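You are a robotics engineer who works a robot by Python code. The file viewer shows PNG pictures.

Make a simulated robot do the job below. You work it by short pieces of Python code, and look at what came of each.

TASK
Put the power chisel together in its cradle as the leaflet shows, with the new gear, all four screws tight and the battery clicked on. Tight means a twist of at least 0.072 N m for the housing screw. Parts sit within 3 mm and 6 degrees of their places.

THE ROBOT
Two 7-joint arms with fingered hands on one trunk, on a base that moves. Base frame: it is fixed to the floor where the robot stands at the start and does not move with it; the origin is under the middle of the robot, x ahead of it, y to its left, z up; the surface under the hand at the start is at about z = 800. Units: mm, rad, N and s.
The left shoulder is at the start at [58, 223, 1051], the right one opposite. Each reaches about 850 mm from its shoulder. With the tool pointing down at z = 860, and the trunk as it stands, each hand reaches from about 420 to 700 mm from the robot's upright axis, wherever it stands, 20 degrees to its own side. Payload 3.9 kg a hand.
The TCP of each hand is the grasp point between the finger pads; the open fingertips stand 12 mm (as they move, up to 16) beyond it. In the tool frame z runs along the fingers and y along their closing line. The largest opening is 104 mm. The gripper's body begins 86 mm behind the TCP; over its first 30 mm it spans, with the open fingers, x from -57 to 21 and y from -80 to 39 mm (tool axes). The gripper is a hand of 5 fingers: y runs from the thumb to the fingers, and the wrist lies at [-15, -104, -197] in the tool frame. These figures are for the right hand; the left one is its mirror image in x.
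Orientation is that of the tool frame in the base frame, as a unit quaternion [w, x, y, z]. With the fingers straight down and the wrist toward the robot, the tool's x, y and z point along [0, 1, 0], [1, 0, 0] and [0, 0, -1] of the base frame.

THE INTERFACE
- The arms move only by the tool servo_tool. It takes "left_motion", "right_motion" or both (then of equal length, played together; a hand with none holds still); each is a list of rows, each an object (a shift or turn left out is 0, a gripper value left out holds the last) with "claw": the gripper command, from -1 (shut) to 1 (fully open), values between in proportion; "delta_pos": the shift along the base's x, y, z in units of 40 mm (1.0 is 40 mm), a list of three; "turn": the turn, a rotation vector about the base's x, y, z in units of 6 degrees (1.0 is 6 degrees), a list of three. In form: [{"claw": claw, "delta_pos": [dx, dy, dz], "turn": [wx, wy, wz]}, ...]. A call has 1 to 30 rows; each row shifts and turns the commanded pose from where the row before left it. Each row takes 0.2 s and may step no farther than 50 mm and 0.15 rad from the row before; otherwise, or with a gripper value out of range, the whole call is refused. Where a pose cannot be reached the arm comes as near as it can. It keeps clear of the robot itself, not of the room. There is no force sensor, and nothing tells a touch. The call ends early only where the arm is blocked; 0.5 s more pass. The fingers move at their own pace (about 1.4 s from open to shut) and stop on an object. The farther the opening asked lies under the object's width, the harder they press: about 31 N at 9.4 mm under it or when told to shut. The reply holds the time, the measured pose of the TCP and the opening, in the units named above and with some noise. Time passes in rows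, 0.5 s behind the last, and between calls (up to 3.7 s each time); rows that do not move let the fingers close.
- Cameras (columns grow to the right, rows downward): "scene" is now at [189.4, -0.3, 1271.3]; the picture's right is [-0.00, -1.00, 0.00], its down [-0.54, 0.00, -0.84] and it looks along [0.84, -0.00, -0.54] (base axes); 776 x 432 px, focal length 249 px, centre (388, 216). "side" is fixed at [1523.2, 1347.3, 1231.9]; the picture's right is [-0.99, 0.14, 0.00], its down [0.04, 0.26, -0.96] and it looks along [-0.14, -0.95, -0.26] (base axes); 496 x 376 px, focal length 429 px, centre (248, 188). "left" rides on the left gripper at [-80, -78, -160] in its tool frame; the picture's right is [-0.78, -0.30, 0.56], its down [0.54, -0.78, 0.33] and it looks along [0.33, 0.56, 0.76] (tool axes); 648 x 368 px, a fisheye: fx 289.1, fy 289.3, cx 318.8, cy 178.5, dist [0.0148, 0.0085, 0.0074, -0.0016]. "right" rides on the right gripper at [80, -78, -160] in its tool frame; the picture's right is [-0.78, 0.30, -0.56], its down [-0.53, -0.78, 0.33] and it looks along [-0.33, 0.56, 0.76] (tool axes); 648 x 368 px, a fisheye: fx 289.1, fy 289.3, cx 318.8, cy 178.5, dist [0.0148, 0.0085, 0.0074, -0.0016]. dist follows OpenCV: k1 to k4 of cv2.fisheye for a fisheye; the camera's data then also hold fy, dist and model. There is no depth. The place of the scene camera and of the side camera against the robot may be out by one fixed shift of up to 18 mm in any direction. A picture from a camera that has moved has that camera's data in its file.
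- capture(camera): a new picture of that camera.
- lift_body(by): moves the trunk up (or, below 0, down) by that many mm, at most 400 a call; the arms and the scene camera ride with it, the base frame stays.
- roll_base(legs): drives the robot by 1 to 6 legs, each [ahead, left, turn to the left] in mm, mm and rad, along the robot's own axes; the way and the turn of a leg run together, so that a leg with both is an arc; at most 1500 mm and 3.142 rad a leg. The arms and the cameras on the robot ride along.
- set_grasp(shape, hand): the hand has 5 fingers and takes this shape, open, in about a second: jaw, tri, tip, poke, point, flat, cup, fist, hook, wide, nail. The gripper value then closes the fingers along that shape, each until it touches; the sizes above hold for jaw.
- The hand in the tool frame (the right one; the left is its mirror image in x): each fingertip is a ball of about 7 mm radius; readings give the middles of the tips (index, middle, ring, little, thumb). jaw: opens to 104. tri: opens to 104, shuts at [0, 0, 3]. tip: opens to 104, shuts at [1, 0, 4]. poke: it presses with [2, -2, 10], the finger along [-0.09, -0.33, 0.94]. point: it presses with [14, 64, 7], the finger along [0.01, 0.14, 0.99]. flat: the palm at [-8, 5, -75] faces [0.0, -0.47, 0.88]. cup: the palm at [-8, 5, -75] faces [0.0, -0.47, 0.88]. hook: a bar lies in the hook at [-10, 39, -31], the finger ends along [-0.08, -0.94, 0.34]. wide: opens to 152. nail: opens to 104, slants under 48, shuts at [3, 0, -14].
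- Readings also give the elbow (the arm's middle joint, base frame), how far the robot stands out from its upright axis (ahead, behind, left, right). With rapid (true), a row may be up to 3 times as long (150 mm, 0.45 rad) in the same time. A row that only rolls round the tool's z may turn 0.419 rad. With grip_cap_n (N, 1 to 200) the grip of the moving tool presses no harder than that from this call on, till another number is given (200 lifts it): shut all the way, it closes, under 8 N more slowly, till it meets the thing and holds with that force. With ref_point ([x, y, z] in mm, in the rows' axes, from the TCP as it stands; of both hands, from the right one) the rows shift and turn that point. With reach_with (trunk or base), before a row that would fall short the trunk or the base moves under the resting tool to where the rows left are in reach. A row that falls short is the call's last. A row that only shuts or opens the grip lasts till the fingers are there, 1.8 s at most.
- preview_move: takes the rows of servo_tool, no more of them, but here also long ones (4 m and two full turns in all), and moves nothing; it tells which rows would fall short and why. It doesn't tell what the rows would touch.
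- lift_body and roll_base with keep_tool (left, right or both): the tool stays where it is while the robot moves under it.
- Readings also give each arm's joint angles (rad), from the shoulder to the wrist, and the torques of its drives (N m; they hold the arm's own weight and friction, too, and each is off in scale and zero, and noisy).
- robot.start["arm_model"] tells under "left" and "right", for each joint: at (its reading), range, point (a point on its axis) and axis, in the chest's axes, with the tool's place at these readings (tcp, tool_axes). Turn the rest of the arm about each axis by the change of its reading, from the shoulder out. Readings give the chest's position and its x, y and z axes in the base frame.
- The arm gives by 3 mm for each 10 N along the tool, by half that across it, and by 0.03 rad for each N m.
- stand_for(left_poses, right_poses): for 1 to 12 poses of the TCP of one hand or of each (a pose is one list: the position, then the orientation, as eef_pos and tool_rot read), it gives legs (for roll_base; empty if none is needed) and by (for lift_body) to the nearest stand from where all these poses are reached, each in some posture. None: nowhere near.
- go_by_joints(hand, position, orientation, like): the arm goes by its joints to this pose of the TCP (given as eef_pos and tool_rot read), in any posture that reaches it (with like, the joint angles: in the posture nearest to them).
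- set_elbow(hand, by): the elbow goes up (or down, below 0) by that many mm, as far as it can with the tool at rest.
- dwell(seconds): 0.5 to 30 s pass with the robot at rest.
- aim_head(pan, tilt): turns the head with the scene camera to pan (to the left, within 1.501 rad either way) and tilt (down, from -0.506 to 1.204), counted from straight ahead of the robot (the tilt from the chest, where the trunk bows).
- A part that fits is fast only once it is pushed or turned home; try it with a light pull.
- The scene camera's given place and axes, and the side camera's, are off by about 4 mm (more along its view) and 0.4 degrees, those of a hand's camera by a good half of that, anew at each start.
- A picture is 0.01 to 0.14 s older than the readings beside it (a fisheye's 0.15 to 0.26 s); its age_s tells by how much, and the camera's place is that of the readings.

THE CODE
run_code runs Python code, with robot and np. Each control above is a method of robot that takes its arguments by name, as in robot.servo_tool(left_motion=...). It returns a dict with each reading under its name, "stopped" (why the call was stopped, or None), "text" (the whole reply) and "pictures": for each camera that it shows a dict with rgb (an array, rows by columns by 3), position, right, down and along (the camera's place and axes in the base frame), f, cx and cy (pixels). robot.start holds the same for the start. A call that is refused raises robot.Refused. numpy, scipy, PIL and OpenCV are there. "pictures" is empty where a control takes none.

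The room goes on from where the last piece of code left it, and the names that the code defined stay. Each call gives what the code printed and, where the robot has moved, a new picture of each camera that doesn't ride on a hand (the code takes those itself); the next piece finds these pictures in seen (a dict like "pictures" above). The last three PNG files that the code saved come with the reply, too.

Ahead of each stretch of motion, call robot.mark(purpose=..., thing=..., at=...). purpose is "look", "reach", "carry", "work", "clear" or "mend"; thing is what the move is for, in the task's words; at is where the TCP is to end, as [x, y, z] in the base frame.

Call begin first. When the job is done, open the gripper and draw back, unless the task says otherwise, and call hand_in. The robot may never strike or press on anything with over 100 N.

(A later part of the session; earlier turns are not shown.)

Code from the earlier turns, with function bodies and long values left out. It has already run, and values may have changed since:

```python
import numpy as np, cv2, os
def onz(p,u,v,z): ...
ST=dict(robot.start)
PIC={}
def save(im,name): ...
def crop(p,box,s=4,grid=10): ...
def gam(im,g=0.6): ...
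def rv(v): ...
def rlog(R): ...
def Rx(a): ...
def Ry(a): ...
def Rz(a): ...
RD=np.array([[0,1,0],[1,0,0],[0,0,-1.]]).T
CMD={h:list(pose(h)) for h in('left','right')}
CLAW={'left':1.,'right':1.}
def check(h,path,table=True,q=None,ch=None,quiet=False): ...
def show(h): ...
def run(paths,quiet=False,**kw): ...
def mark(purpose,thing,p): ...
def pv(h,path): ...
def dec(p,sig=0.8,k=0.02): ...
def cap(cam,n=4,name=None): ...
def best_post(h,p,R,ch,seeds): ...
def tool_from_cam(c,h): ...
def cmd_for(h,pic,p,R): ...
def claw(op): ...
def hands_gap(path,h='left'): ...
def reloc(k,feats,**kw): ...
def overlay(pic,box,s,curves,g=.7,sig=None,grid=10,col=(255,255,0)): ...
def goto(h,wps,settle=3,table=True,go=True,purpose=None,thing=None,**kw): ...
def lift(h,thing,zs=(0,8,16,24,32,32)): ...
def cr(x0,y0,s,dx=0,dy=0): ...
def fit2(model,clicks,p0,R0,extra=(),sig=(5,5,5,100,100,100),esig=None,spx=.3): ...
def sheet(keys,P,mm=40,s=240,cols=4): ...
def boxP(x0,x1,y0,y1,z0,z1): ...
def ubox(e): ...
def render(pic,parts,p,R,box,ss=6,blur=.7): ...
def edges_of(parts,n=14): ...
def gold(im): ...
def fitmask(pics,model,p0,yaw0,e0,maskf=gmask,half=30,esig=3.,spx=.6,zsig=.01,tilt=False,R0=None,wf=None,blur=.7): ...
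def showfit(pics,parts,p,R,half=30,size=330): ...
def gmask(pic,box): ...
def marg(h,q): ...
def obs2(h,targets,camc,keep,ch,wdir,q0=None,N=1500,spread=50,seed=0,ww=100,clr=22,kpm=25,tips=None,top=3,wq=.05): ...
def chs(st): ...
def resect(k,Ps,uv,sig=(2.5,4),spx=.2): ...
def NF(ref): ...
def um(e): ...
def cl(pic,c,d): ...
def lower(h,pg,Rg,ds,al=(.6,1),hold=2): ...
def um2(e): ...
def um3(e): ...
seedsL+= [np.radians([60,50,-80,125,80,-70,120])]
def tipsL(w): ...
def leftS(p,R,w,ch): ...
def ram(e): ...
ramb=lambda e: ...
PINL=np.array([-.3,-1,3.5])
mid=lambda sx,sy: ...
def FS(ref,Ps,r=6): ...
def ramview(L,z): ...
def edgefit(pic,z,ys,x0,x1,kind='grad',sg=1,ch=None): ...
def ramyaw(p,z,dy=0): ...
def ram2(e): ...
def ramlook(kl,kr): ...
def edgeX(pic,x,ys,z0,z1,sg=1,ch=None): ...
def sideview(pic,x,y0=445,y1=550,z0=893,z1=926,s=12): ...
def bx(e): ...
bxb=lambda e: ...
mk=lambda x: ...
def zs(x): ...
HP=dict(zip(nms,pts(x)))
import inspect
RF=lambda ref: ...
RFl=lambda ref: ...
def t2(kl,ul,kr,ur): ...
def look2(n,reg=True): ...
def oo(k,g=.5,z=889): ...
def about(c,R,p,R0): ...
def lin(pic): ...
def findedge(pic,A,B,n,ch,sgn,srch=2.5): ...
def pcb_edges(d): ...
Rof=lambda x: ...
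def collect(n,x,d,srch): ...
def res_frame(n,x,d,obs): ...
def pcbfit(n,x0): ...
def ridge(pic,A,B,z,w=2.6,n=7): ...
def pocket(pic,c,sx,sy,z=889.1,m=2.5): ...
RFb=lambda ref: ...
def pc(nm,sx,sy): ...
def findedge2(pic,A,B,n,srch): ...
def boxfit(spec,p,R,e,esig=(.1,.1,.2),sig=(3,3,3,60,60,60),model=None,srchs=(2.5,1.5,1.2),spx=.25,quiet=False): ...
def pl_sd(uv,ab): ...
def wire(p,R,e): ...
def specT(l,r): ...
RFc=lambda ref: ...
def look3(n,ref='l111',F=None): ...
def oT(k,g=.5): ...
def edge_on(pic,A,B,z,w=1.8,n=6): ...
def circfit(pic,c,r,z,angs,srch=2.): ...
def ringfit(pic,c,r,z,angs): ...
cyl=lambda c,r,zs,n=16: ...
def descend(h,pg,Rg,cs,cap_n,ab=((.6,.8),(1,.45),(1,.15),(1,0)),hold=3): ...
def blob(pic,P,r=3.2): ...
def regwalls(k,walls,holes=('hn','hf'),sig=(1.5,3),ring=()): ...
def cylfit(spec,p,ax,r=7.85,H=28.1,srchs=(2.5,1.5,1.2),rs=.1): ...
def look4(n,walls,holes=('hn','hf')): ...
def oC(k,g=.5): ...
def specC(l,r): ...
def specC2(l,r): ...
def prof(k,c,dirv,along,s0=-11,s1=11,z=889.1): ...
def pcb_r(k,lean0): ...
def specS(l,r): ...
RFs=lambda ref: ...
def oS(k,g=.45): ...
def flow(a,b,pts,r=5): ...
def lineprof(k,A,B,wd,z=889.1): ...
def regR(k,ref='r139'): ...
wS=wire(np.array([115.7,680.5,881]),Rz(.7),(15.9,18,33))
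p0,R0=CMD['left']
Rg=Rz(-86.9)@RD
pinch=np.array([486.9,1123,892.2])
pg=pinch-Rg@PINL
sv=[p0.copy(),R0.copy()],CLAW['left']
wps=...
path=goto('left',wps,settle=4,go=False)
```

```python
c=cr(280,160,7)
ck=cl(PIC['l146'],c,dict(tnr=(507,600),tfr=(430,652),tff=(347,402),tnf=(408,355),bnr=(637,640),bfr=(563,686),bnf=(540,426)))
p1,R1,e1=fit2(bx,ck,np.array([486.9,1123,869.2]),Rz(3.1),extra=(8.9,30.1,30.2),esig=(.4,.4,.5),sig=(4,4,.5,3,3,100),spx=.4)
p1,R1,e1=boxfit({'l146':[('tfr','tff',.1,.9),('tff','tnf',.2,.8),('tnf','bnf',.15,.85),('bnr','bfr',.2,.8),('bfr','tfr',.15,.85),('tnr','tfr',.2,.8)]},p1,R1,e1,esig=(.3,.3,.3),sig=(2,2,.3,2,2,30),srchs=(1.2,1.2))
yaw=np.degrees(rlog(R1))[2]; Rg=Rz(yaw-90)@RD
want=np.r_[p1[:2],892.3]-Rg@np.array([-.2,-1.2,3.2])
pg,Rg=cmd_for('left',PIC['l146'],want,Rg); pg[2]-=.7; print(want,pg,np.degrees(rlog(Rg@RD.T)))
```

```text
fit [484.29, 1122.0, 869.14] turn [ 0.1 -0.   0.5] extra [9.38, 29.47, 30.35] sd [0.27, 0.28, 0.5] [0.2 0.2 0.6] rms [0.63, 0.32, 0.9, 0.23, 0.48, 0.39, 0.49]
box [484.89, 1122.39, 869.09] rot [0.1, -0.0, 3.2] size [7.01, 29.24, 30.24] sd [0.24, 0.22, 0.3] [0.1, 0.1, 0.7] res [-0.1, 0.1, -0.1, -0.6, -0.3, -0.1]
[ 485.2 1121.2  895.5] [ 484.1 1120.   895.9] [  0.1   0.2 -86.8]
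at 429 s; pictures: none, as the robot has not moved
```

```python
Rg=Rz(3.4-90)@RD; want=np.array([484.4,1122.1,892.3])-Rg@np.array([0,-1.2,3.2])
pg,Rg=cmd_for('left',PIC['l146'],want,Rg); pg[2]-=.7
mark('reach','filter',pg)
descend('left',pg,Rg,(43,41,39,37),10)
cap('left',6,'l147')
lift('left','filter',(0,6,14,22,22))
cap('left',6,'l148')
save(np.hstack([gam(crop(dec(PIC[k],1.),(280,170,390,280),6),.7) for k in('l147','l148')]),'a.png')
```

```text
left at [ 484.5 1119.   895.1] rot [ -0.2  -0.1 -86.4] err [ 1.  -0.7 -0.8] [-0.3, -0.01, 0.13] open 25.5 q [  79.   76. -109.   34.  153.  -73.  -99.] elbow [ 206. 1205. 1186.] t 431.9
[[-1.1, 18.3, 3.5], [8.8, -4.5, -56.0], [24.4, -7.5, -62.7], [36.1, -7.3, -68.7], [0.1, -22.5, 2.8]]
left at [ 484.1 1118.2  918.9] rot [ -0.2  -0.1 -86.4] err [ 0.7 -1.5  1. ] [-0.3, -0.01, 0.13] open 25.5 q [ 76.  79. -96.  37. 144. -74. -95.] elbow [ 198. 1215. 1190.] t 433.2
[[-1.1, 18.3, 3.5], [9.6, -3.5, -59.2], [25.5, -4.2, -64.8], [36.8, -4.7, -69.6], [0.1, -22.5, 2.8]]
at 433 s; pictures: scene, side, a.png
```

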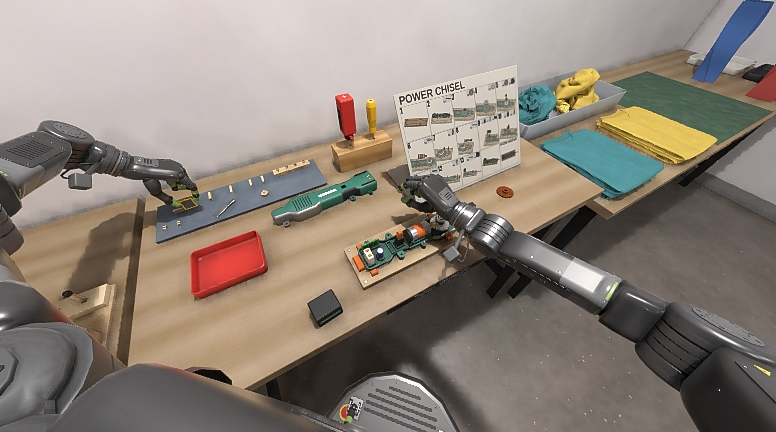

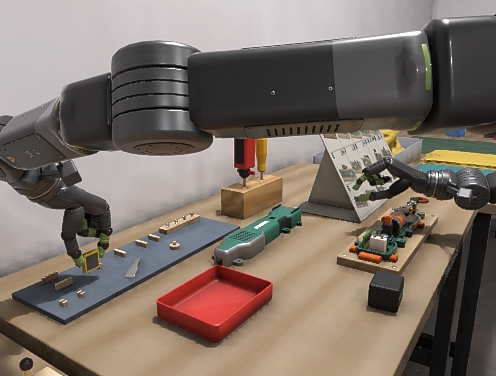

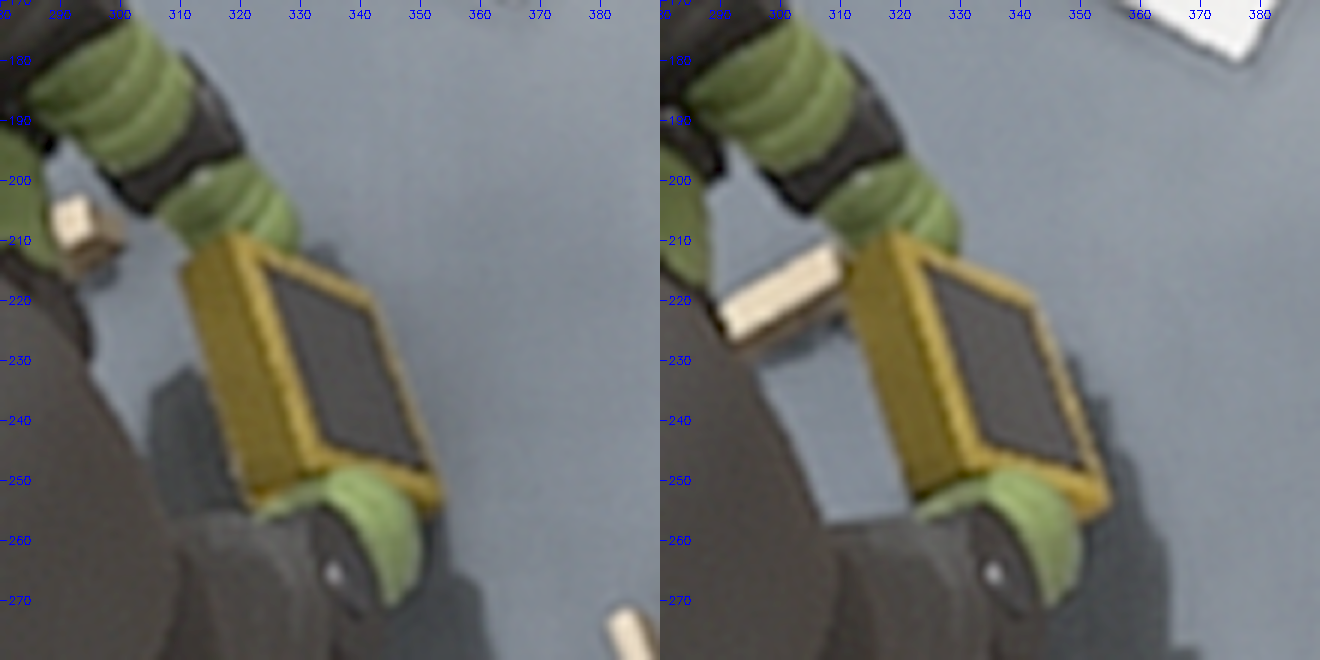

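```python
p0,R0=CMD['left']; dR=Rx(6.5)@Ry(-3.5); Rpl=dR@Rz(.7)@RD
cT=np.array([-4.65,-16.5,26.2]); ppl=np.array([101.6,698.6,893.])-Rpl@cT+[-.7,.8,0]; print(ppl)
wps=[(p0+[-20,-15,36],R0,-1),(ppl+[25,40,42],Rpl,-1),(ppl+[1,4,32],Rpl,-1),(ppl,Rpl,-1)]
path=goto('left',wps,settle=5,go=False); print(hands_gap(path,'left'),[p[0].round(0).tolist() for p in path[-11:-4]]); r=pv('left',path)
```

```text
[115.7 701.1 920.5]
left 24 rows; ik err 0.0 q [  86.   21. -104.  112.   57. -111.  135.] {'cradle': (16.0, 16, 18), 'lid': (46.0, 0, 7), 'red': (51.0, 16, 6), 'works': (28.0, 0, 18), 'table': (48.0, 16, 18)}
40 [[187.0, 794.0, 961.0], [164.0, 768.0, 962.0], [142.0, 741.0, 961.0], [124.0, 716.0, 952.0], [116.0, 703.0, 932.0], [116.0, 701.0, 921.0], [116.0, 701.0, 921.0]]
every row is in reach
at 433 s; pictures: scene, side
```

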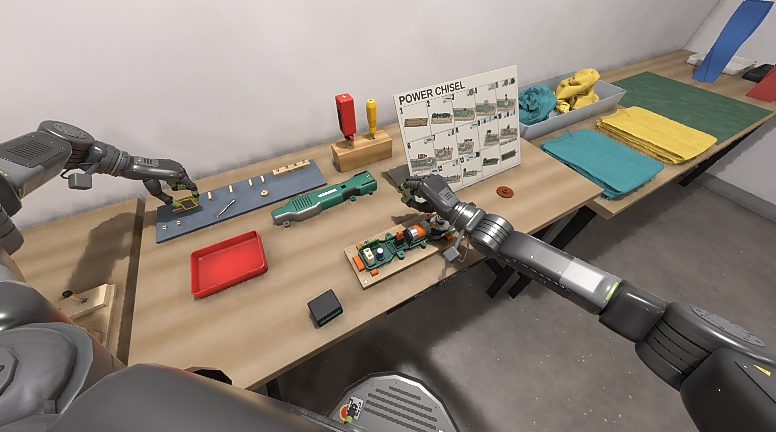

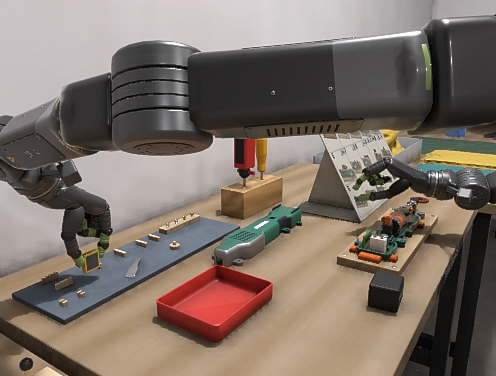

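```python
mark('carry','filter',ppl); run({'left':path})
cap('left',6,'l149');cap('right',10,'r149'); regR('r149','r146')
save(overlay(PIC['l149'],(290,180,420,310),8,[np.array(list(HP.values()))],col=(255,0,0),g=.55),'a.png')
save(overlay(PIC['r149'],(60,200,180,340),8,[np.array(list(HP.values()))],col=(255,0,0),g=.5),'b.png'); print(ST['left_fingertips'],tool_from_cam(PIC['l149'],'left')[0])
```

```text
left at [115.6 700.5 920.9] rot [ 6.6 -3.6  0.5] err [-0.1 -0.6  0.4] [0.1, -0.01, 0.0] open 24.6 q [  93.   20. -111.  113.   63. -105.  139.] elbow [ 200.  893. 1217.] t 438.6
localize 7 of 11 med 0.18 max 1.47 shift [-0.2 -0.6 -0.1] mrad [-1.7  0.8  0.4]
[[-1.1, 18.3, 3.5], [9.6, -3.5, -59.2], [25.5, -4.2, -64.8], [36.8, -4.7, -69.6], [0.0, -22.3, 2.7]] [116.6 701.3 920.3]
at 439 s; pictures: scene, side, a.png, b.png
```

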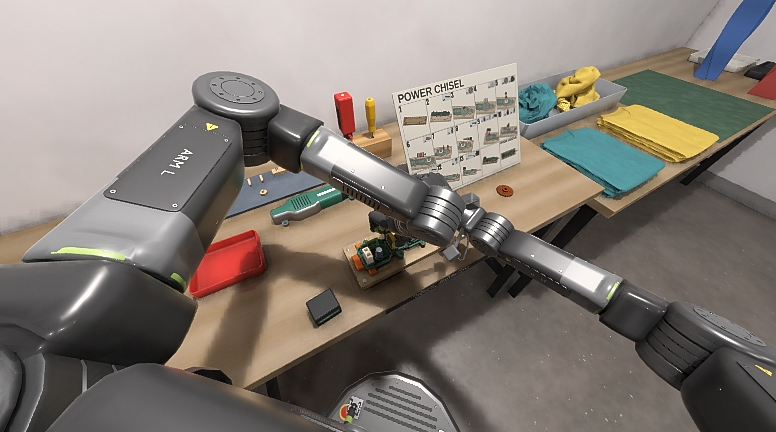

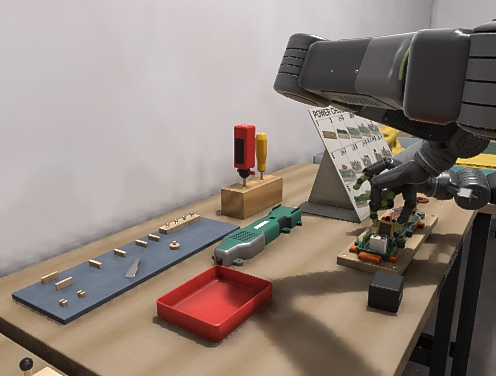

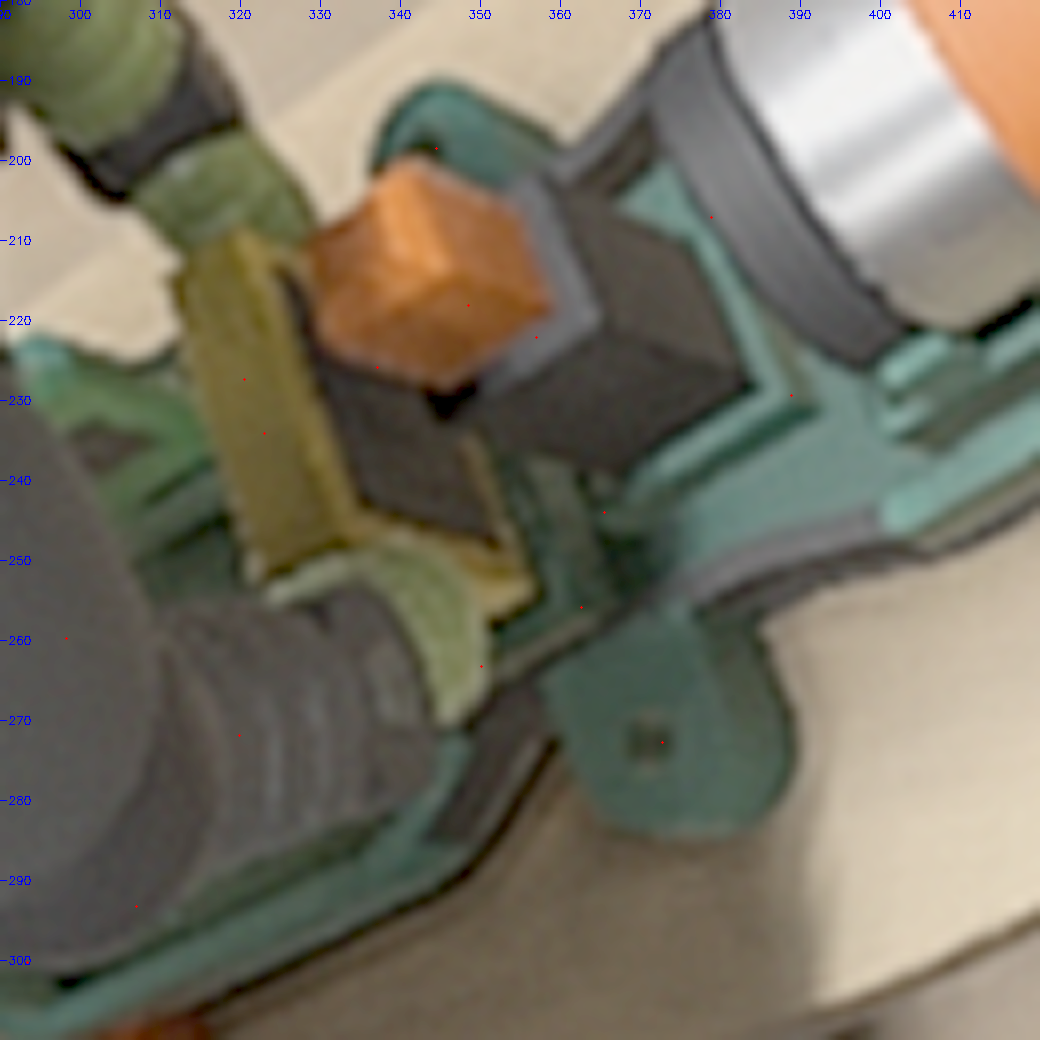

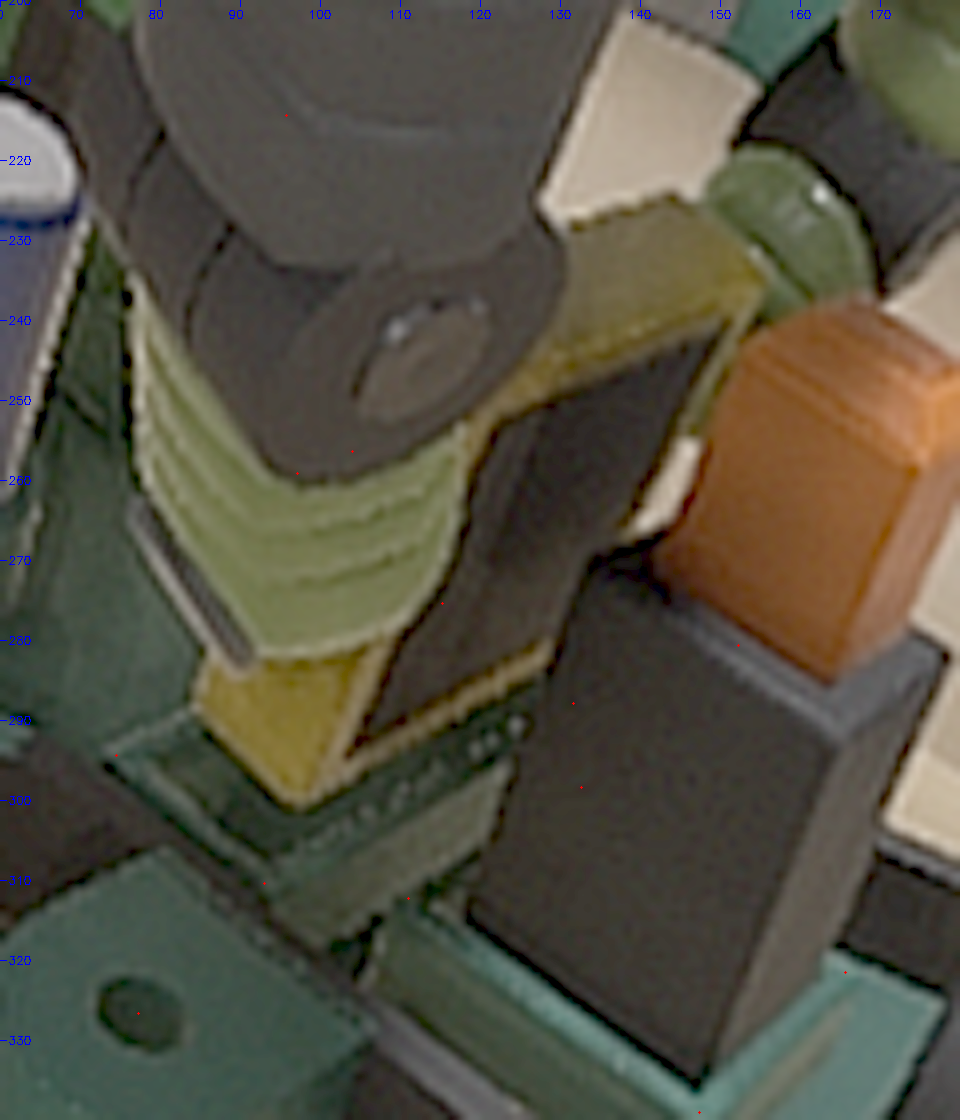

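```python
import inspect
fs=FS('l146',[HP['hn'],[78,692,891],[88,700,891],[86,718,891],[84,722,891],[88,712,891],HP['sw_nf'],[93,661,891],[99,655,893]],6)
try:
    reloc('l149',fs,sig=(1.5,3))
except Exception as e: print(e)
pk=[np.linspace(HP[a],HP[b],40) for a,b in(('fil_nf','fil_ff'),('fil_nf','fil_nr'),('fil_nr','fil_fr'),('sw_nf','sw_nr'),('sw_nf','sw_ff'))]+[HP['hn']]
a=overlay(PIC['l149'],(290,180,420,290),8,pk)
b=overlay(PIC['r149'],(60,200,190,320),8,pk)
save(a,'a.png'); save(b,'b.png')
```

```text
localize: too few 0
at 439 s; pictures: a.png, b.png
```

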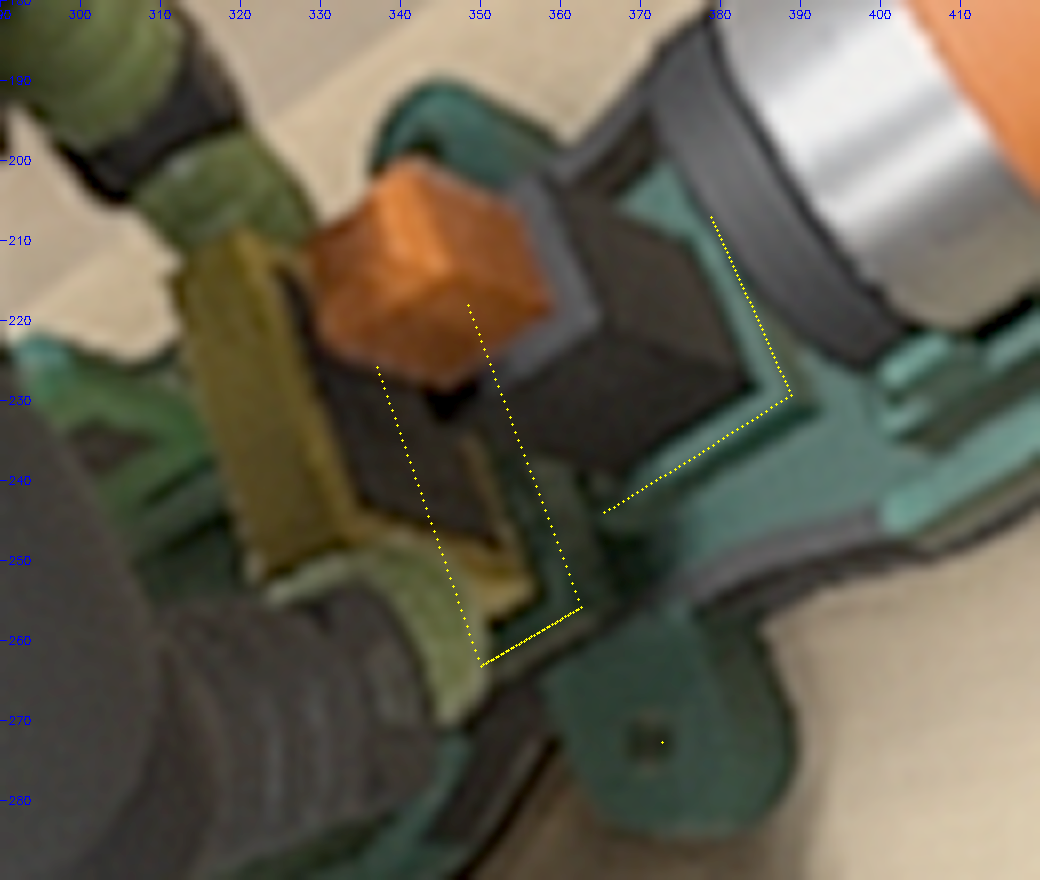

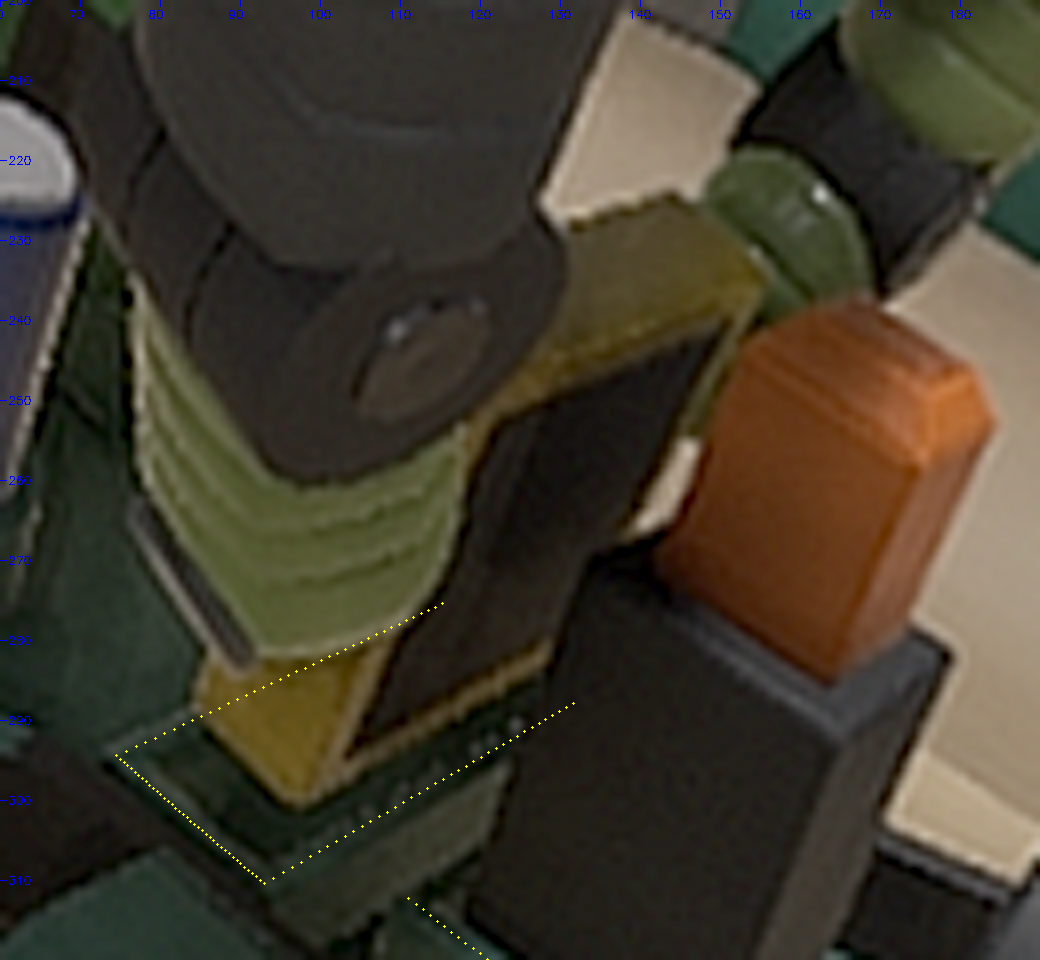

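```python
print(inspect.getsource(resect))
c1=cr(290,180,8); c2=cr(60,200,8)
resect('l149',[HP['hn'],HP['sw_nf']],c1([(650,742),(781,394)]),sig=(1.5,3),spx=.3)
print(t2('l149',c1([(537,590)])[0],'r149',c2([(300,808)])[0]))
for z in(891,892,893,894): print(z,onz(PIC['l149'],*c1([(537,590)])[0],z),onz(PIC['r149'],*c2([(300,808)])[0],z))
show('left')
```

```text
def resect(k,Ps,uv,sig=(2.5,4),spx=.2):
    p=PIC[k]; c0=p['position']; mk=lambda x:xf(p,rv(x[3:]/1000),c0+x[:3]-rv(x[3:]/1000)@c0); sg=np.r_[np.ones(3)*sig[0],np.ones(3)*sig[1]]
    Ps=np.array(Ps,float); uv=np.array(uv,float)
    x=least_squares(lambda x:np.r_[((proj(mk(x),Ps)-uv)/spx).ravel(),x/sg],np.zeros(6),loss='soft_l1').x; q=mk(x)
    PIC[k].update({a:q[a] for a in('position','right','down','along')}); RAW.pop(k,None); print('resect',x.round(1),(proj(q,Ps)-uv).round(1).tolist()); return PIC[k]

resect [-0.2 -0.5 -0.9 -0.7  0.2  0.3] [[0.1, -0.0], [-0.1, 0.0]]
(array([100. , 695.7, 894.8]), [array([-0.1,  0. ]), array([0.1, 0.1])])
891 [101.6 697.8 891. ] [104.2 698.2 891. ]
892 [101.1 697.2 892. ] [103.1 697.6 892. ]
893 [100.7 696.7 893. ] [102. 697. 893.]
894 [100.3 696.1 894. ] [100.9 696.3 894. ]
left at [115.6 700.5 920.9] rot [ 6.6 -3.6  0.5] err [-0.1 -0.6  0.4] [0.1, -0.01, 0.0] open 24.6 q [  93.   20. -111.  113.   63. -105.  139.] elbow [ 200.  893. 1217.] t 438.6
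at 439 s; pictures: none, as the robot has not moved
```

```python
p1=ppl+[.5,1.8,-4]
mark('carry','filter',ppl+[-1,0,-13.5])
path=[(ppl+[.3,1.4,-1.5],Rpl,-1),(p1,Rpl,-1)]+[(p1,Rpl,-1)]*2
run({'left':path})
cap('left',4,'l150'); cap('right',4,'r150'); regR('r150','r149')
a=overlay(PIC['l150'],(310,200,420,290),9,pk)
b=overlay(PIC['r150'],(60,240,170,330),9,pk)
save(a,'a.png'); save(b,'b.png')
```

```text
left at [117.8 703.3 917.6] rot [ 6.6 -3.6  0.5] err [1.5 0.4 1.1] [0.1, -0.01, 0.0] open 24.5 q [  94.   19. -114.  113.   63. -103.  140.] elbow [ 198.  892. 1225.] t 439.5
localize 9 of 11 med 0.11 max 0.78 shift [-0.2  0.1 -0.6] mrad [-0.8  1.3  0.2]
at 440 s; pictures: scene, side, a.png, b.png
```

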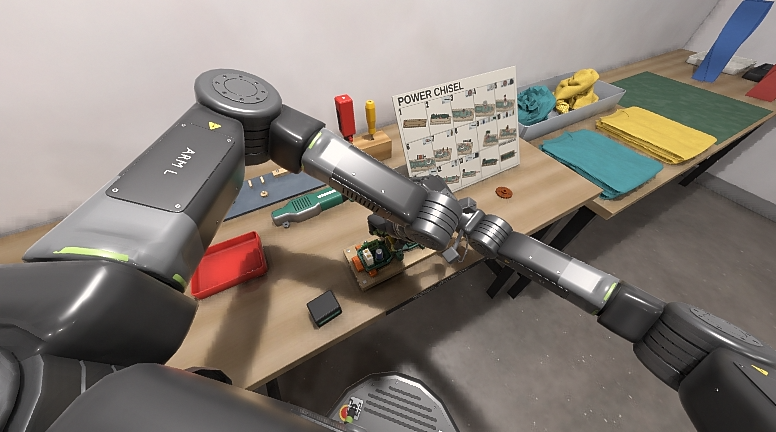

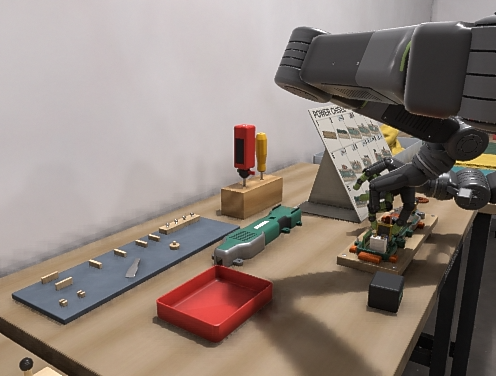

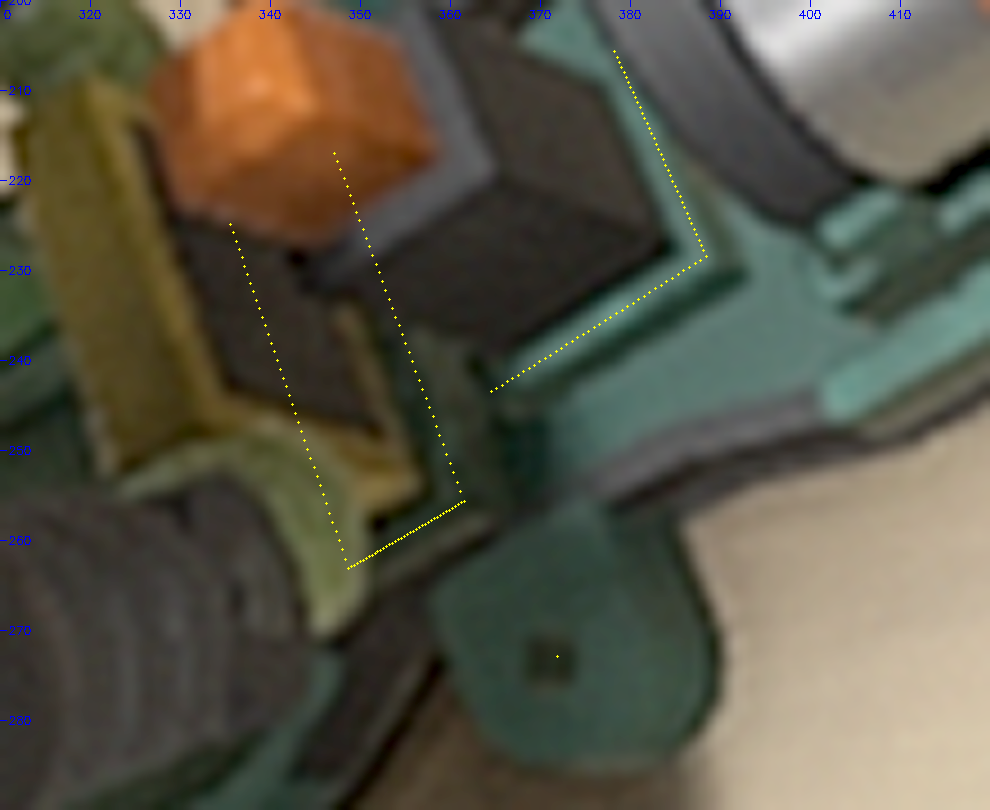

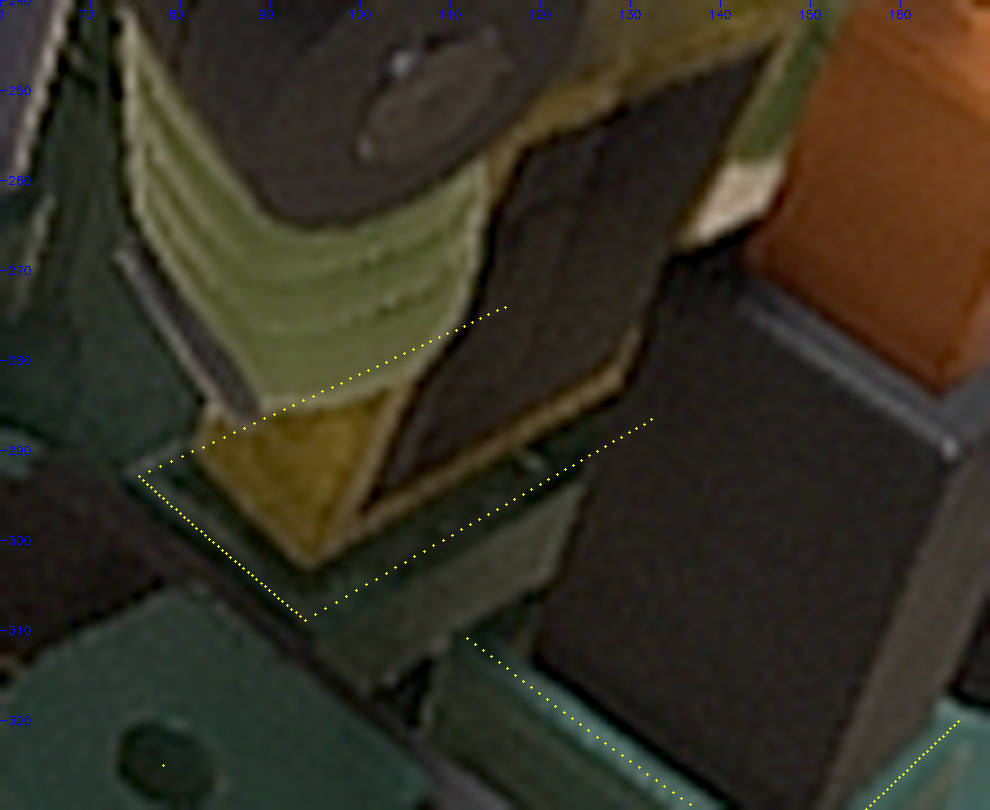

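```python
c1=cr(310,200,9); c2=cr(60,240,9)
resect('l150',[HP['hn'],HP['sw_nf']],c1([(549,660),(702,262)]),sig=(1.5,3),spx=.3)
print(t2('l150',c1([(423,490)])[0],'r150',c2([(311,570)])[0]))
for z in(888,889,890,891,892): print(z,onz(PIC['l150'],*c1([(423,490)])[0],z),onz(PIC['r150'],*c2([(311,570)])[0],z), onz(PIC['r150'],*c2([(195,445)])[0],z+1.05))
a=overlay(PIC['r149'],(60,260,150,340),11,pk+[HP['hn']],g=.45)
b=overlay(PIC['r150'],(60,260,150,340),11,pk+[HP['hn']],g=.45)
save(np.hstack([a,b]),'a.png')
```

```text
resect [ 0.1 -0.5 -0.1 -0.7 -0.4  0.6] [[0.2, 0.1], [-0.2, -0.1]]
(array([101.5, 698.1, 890. ]), [array([ 0.1, -0.1]), array([-0.1, -0.2])])
888 [102.4 699.3 888. ] [103.7 699.3 888. ] [103.9 708.5 889. ]
889 [102.  698.8 889. ] [102.6 698.7 889. ] [102.9 707.7 890. ]
890 [101.6 698.2 890. ] [101.5 698.  890. ] [101.8 707.  891. ]
891 [101.1 697.7 891. ] [100.5 697.4 891. ] [100.7 706.3 892. ]
892 [100.7 697.1 892. ] [ 99.4 696.8 892. ] [ 99.6 705.5 893. ]
at 440 s; pictures: a.png
```

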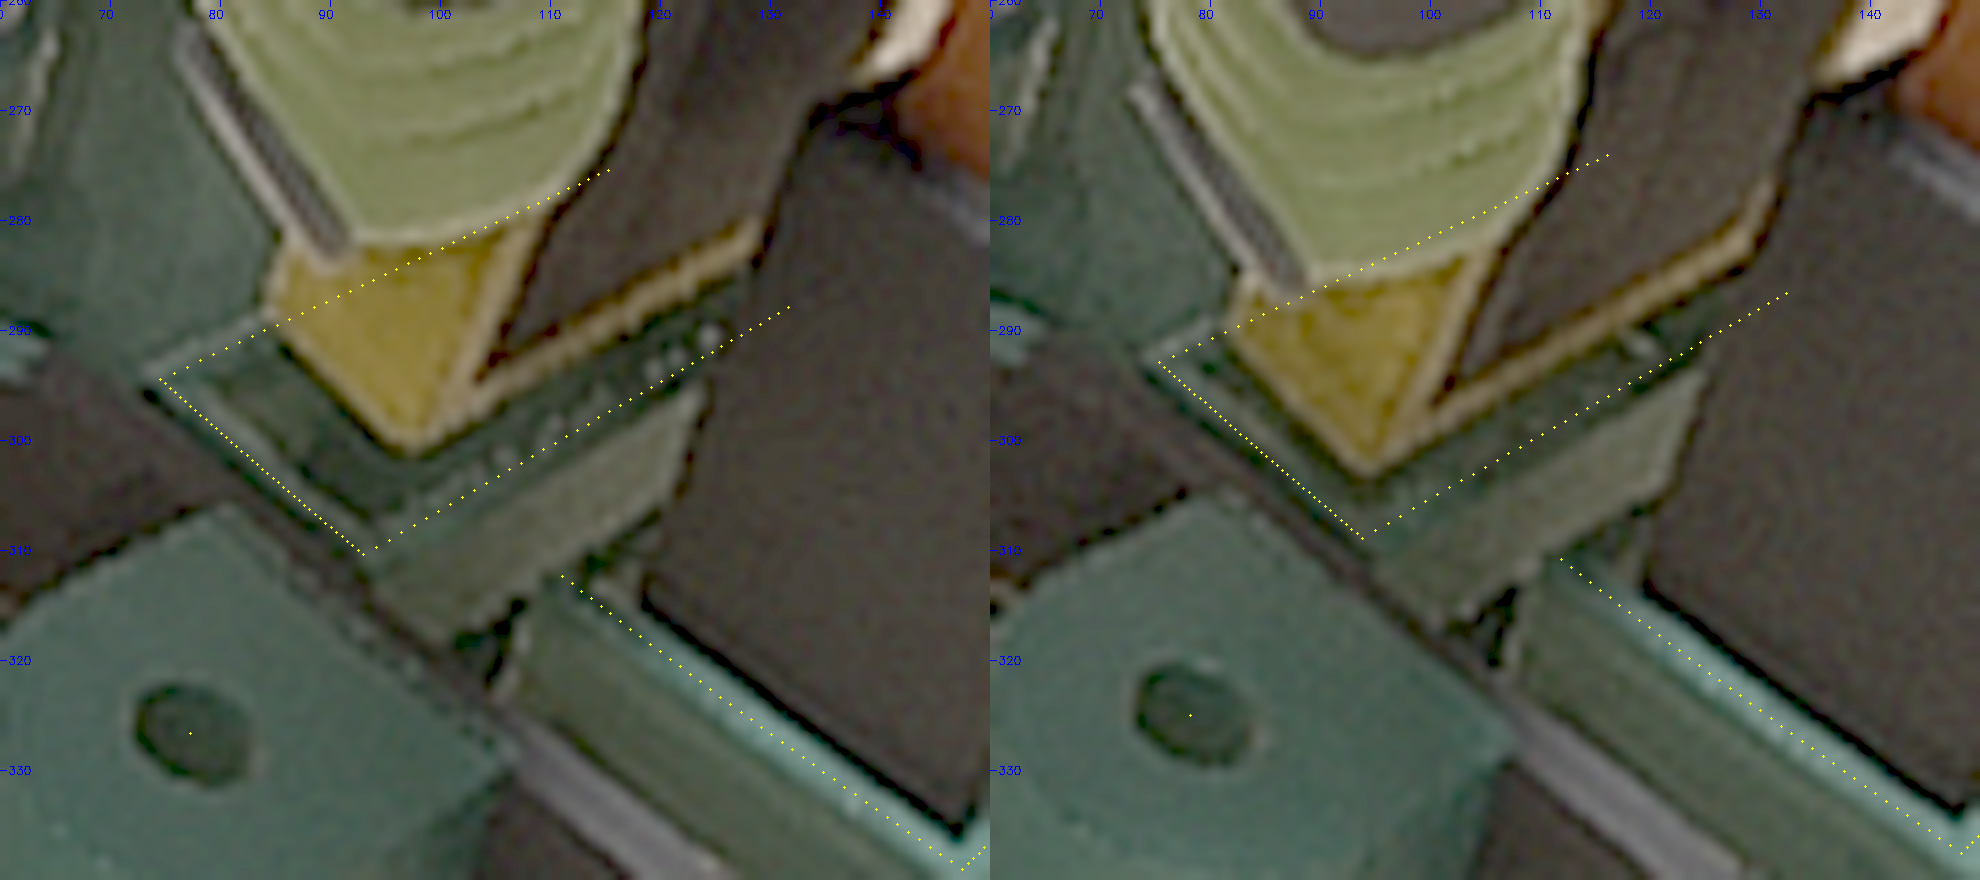

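```python
ct=np.array([-4.65,-16.5,26.2]); c0=p1+Rpl@ct; print(c0)
Rup=Rz(.7)@RD
def Rt(f): return Rx(6.5*f)@Ry(-3.5*f)@Rup
seq=[((0,0,-1.7),1),((0,0,-1.8),1),((-1.2,-1.2,-1.9),1),((-2.2,-1.9,-2.1),1),((-2.2,-1.9,-3.2),.9),((-2.0,-1.7,-4.6),.6),((-1.6,-1.3,-6.2),.3),((-1.2,-.9,-8),0),((-1.0,-.7,-9.5),0)]
path=[(c0+np.array(d)-Rt(f)@ct,Rt(f),-1) for d,f in seq]; path+=[path[-1]]*2
print(path[-1][0])
mark('carry','filter',path[-1][0])
run({'left':path})
cap('left',4,'l151'); cap('right',4,'r151'); regR('r151','r150')
a=overlay(PIC['l151'],(290,180,420,290),7,pk)
b=overlay(PIC['r151'],(60,210,180,330),7,pk)
save(a,'a.png'); save(b,'b.png')
```

```text
[101.4 701.2 889. ]
[116.8 705.4 905.7]
left at [117.9 705.4 905.3] rot [ 0.3 -0.1  0.6] err [ 1.1  0.  -0.4] [0.31, -0.14, -0.08] open 22.5 q [  94.   24. -115.  117.   58.  -98.  144.] elbow [ 212.  915. 1223.] t 441.8
localize 5 of 11 med 0.17 max 1.34 shift [ 0.4 -0.1  0.4] mrad [ 0.2 -0.6 -0.5]
at 442 s; pictures: scene, side, a.png, b.png
```

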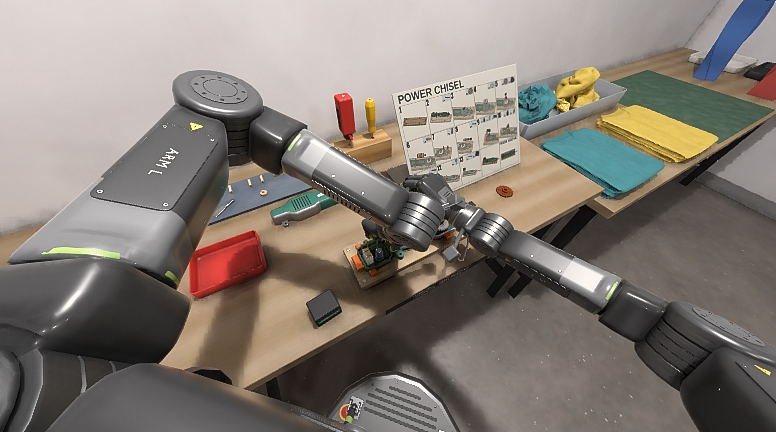

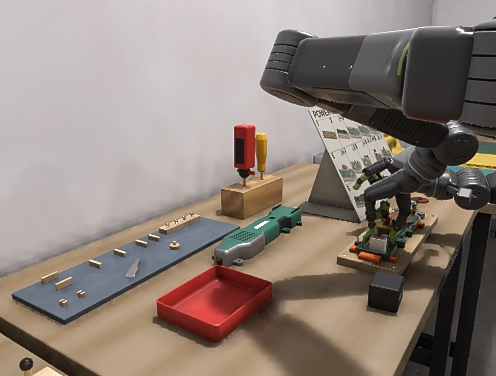

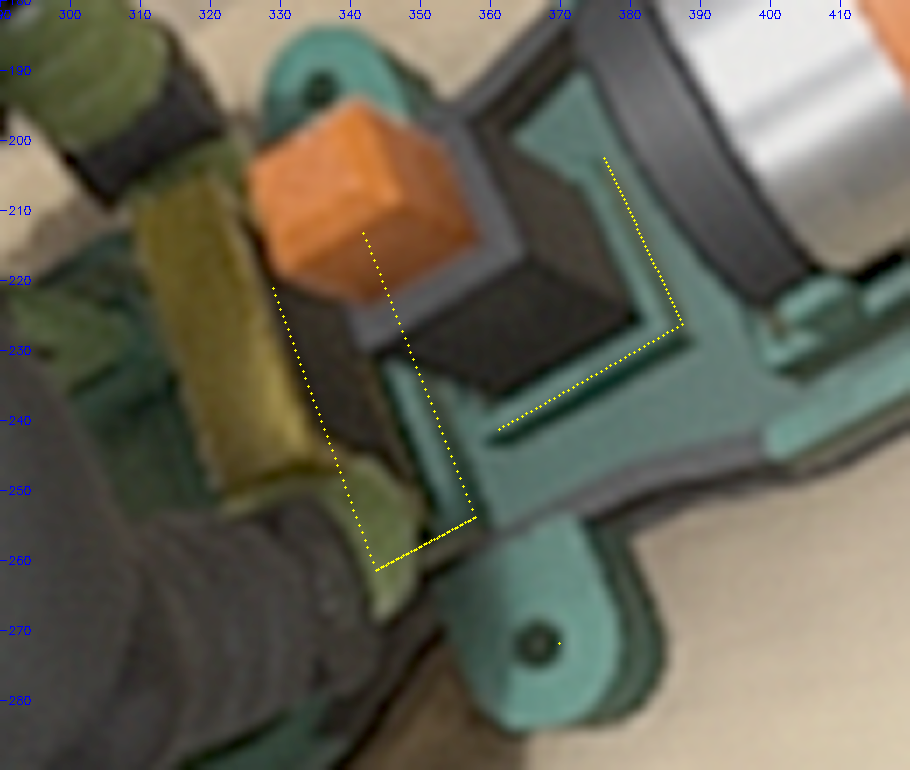

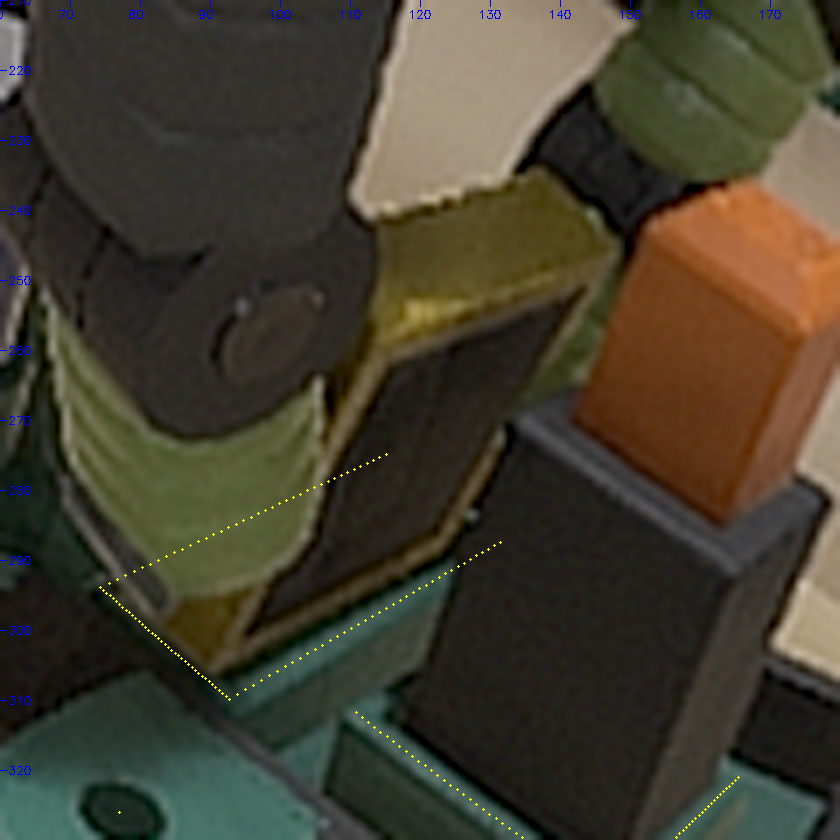

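```python
c1=cr(290,180,7); c2=cr(60,210,7)
resect('l151',[HP['hn'],HP['sw_nf'],HP['hf']],c1([(538,646),(672,326),(321,90)]),sig=(1.5,3),spx=.3)
a=overlay(PIC['r151'],(65,225,155,320),11,pk+[HP['hn']],g=.5)
b=overlay(PIC['l151'],(295,185,385,280),11,pk+[HP['hn']],g=.5)
save(np.hstack([a,b]),'a.png')
```

```text
resect [-0.4 -1.1 -0.5 -1.  -0.3  0.1] [[0.8, 0.0], [-0.7, 0.1], [0.0, -0.2]]
at 442 s; pictures: a.png
```

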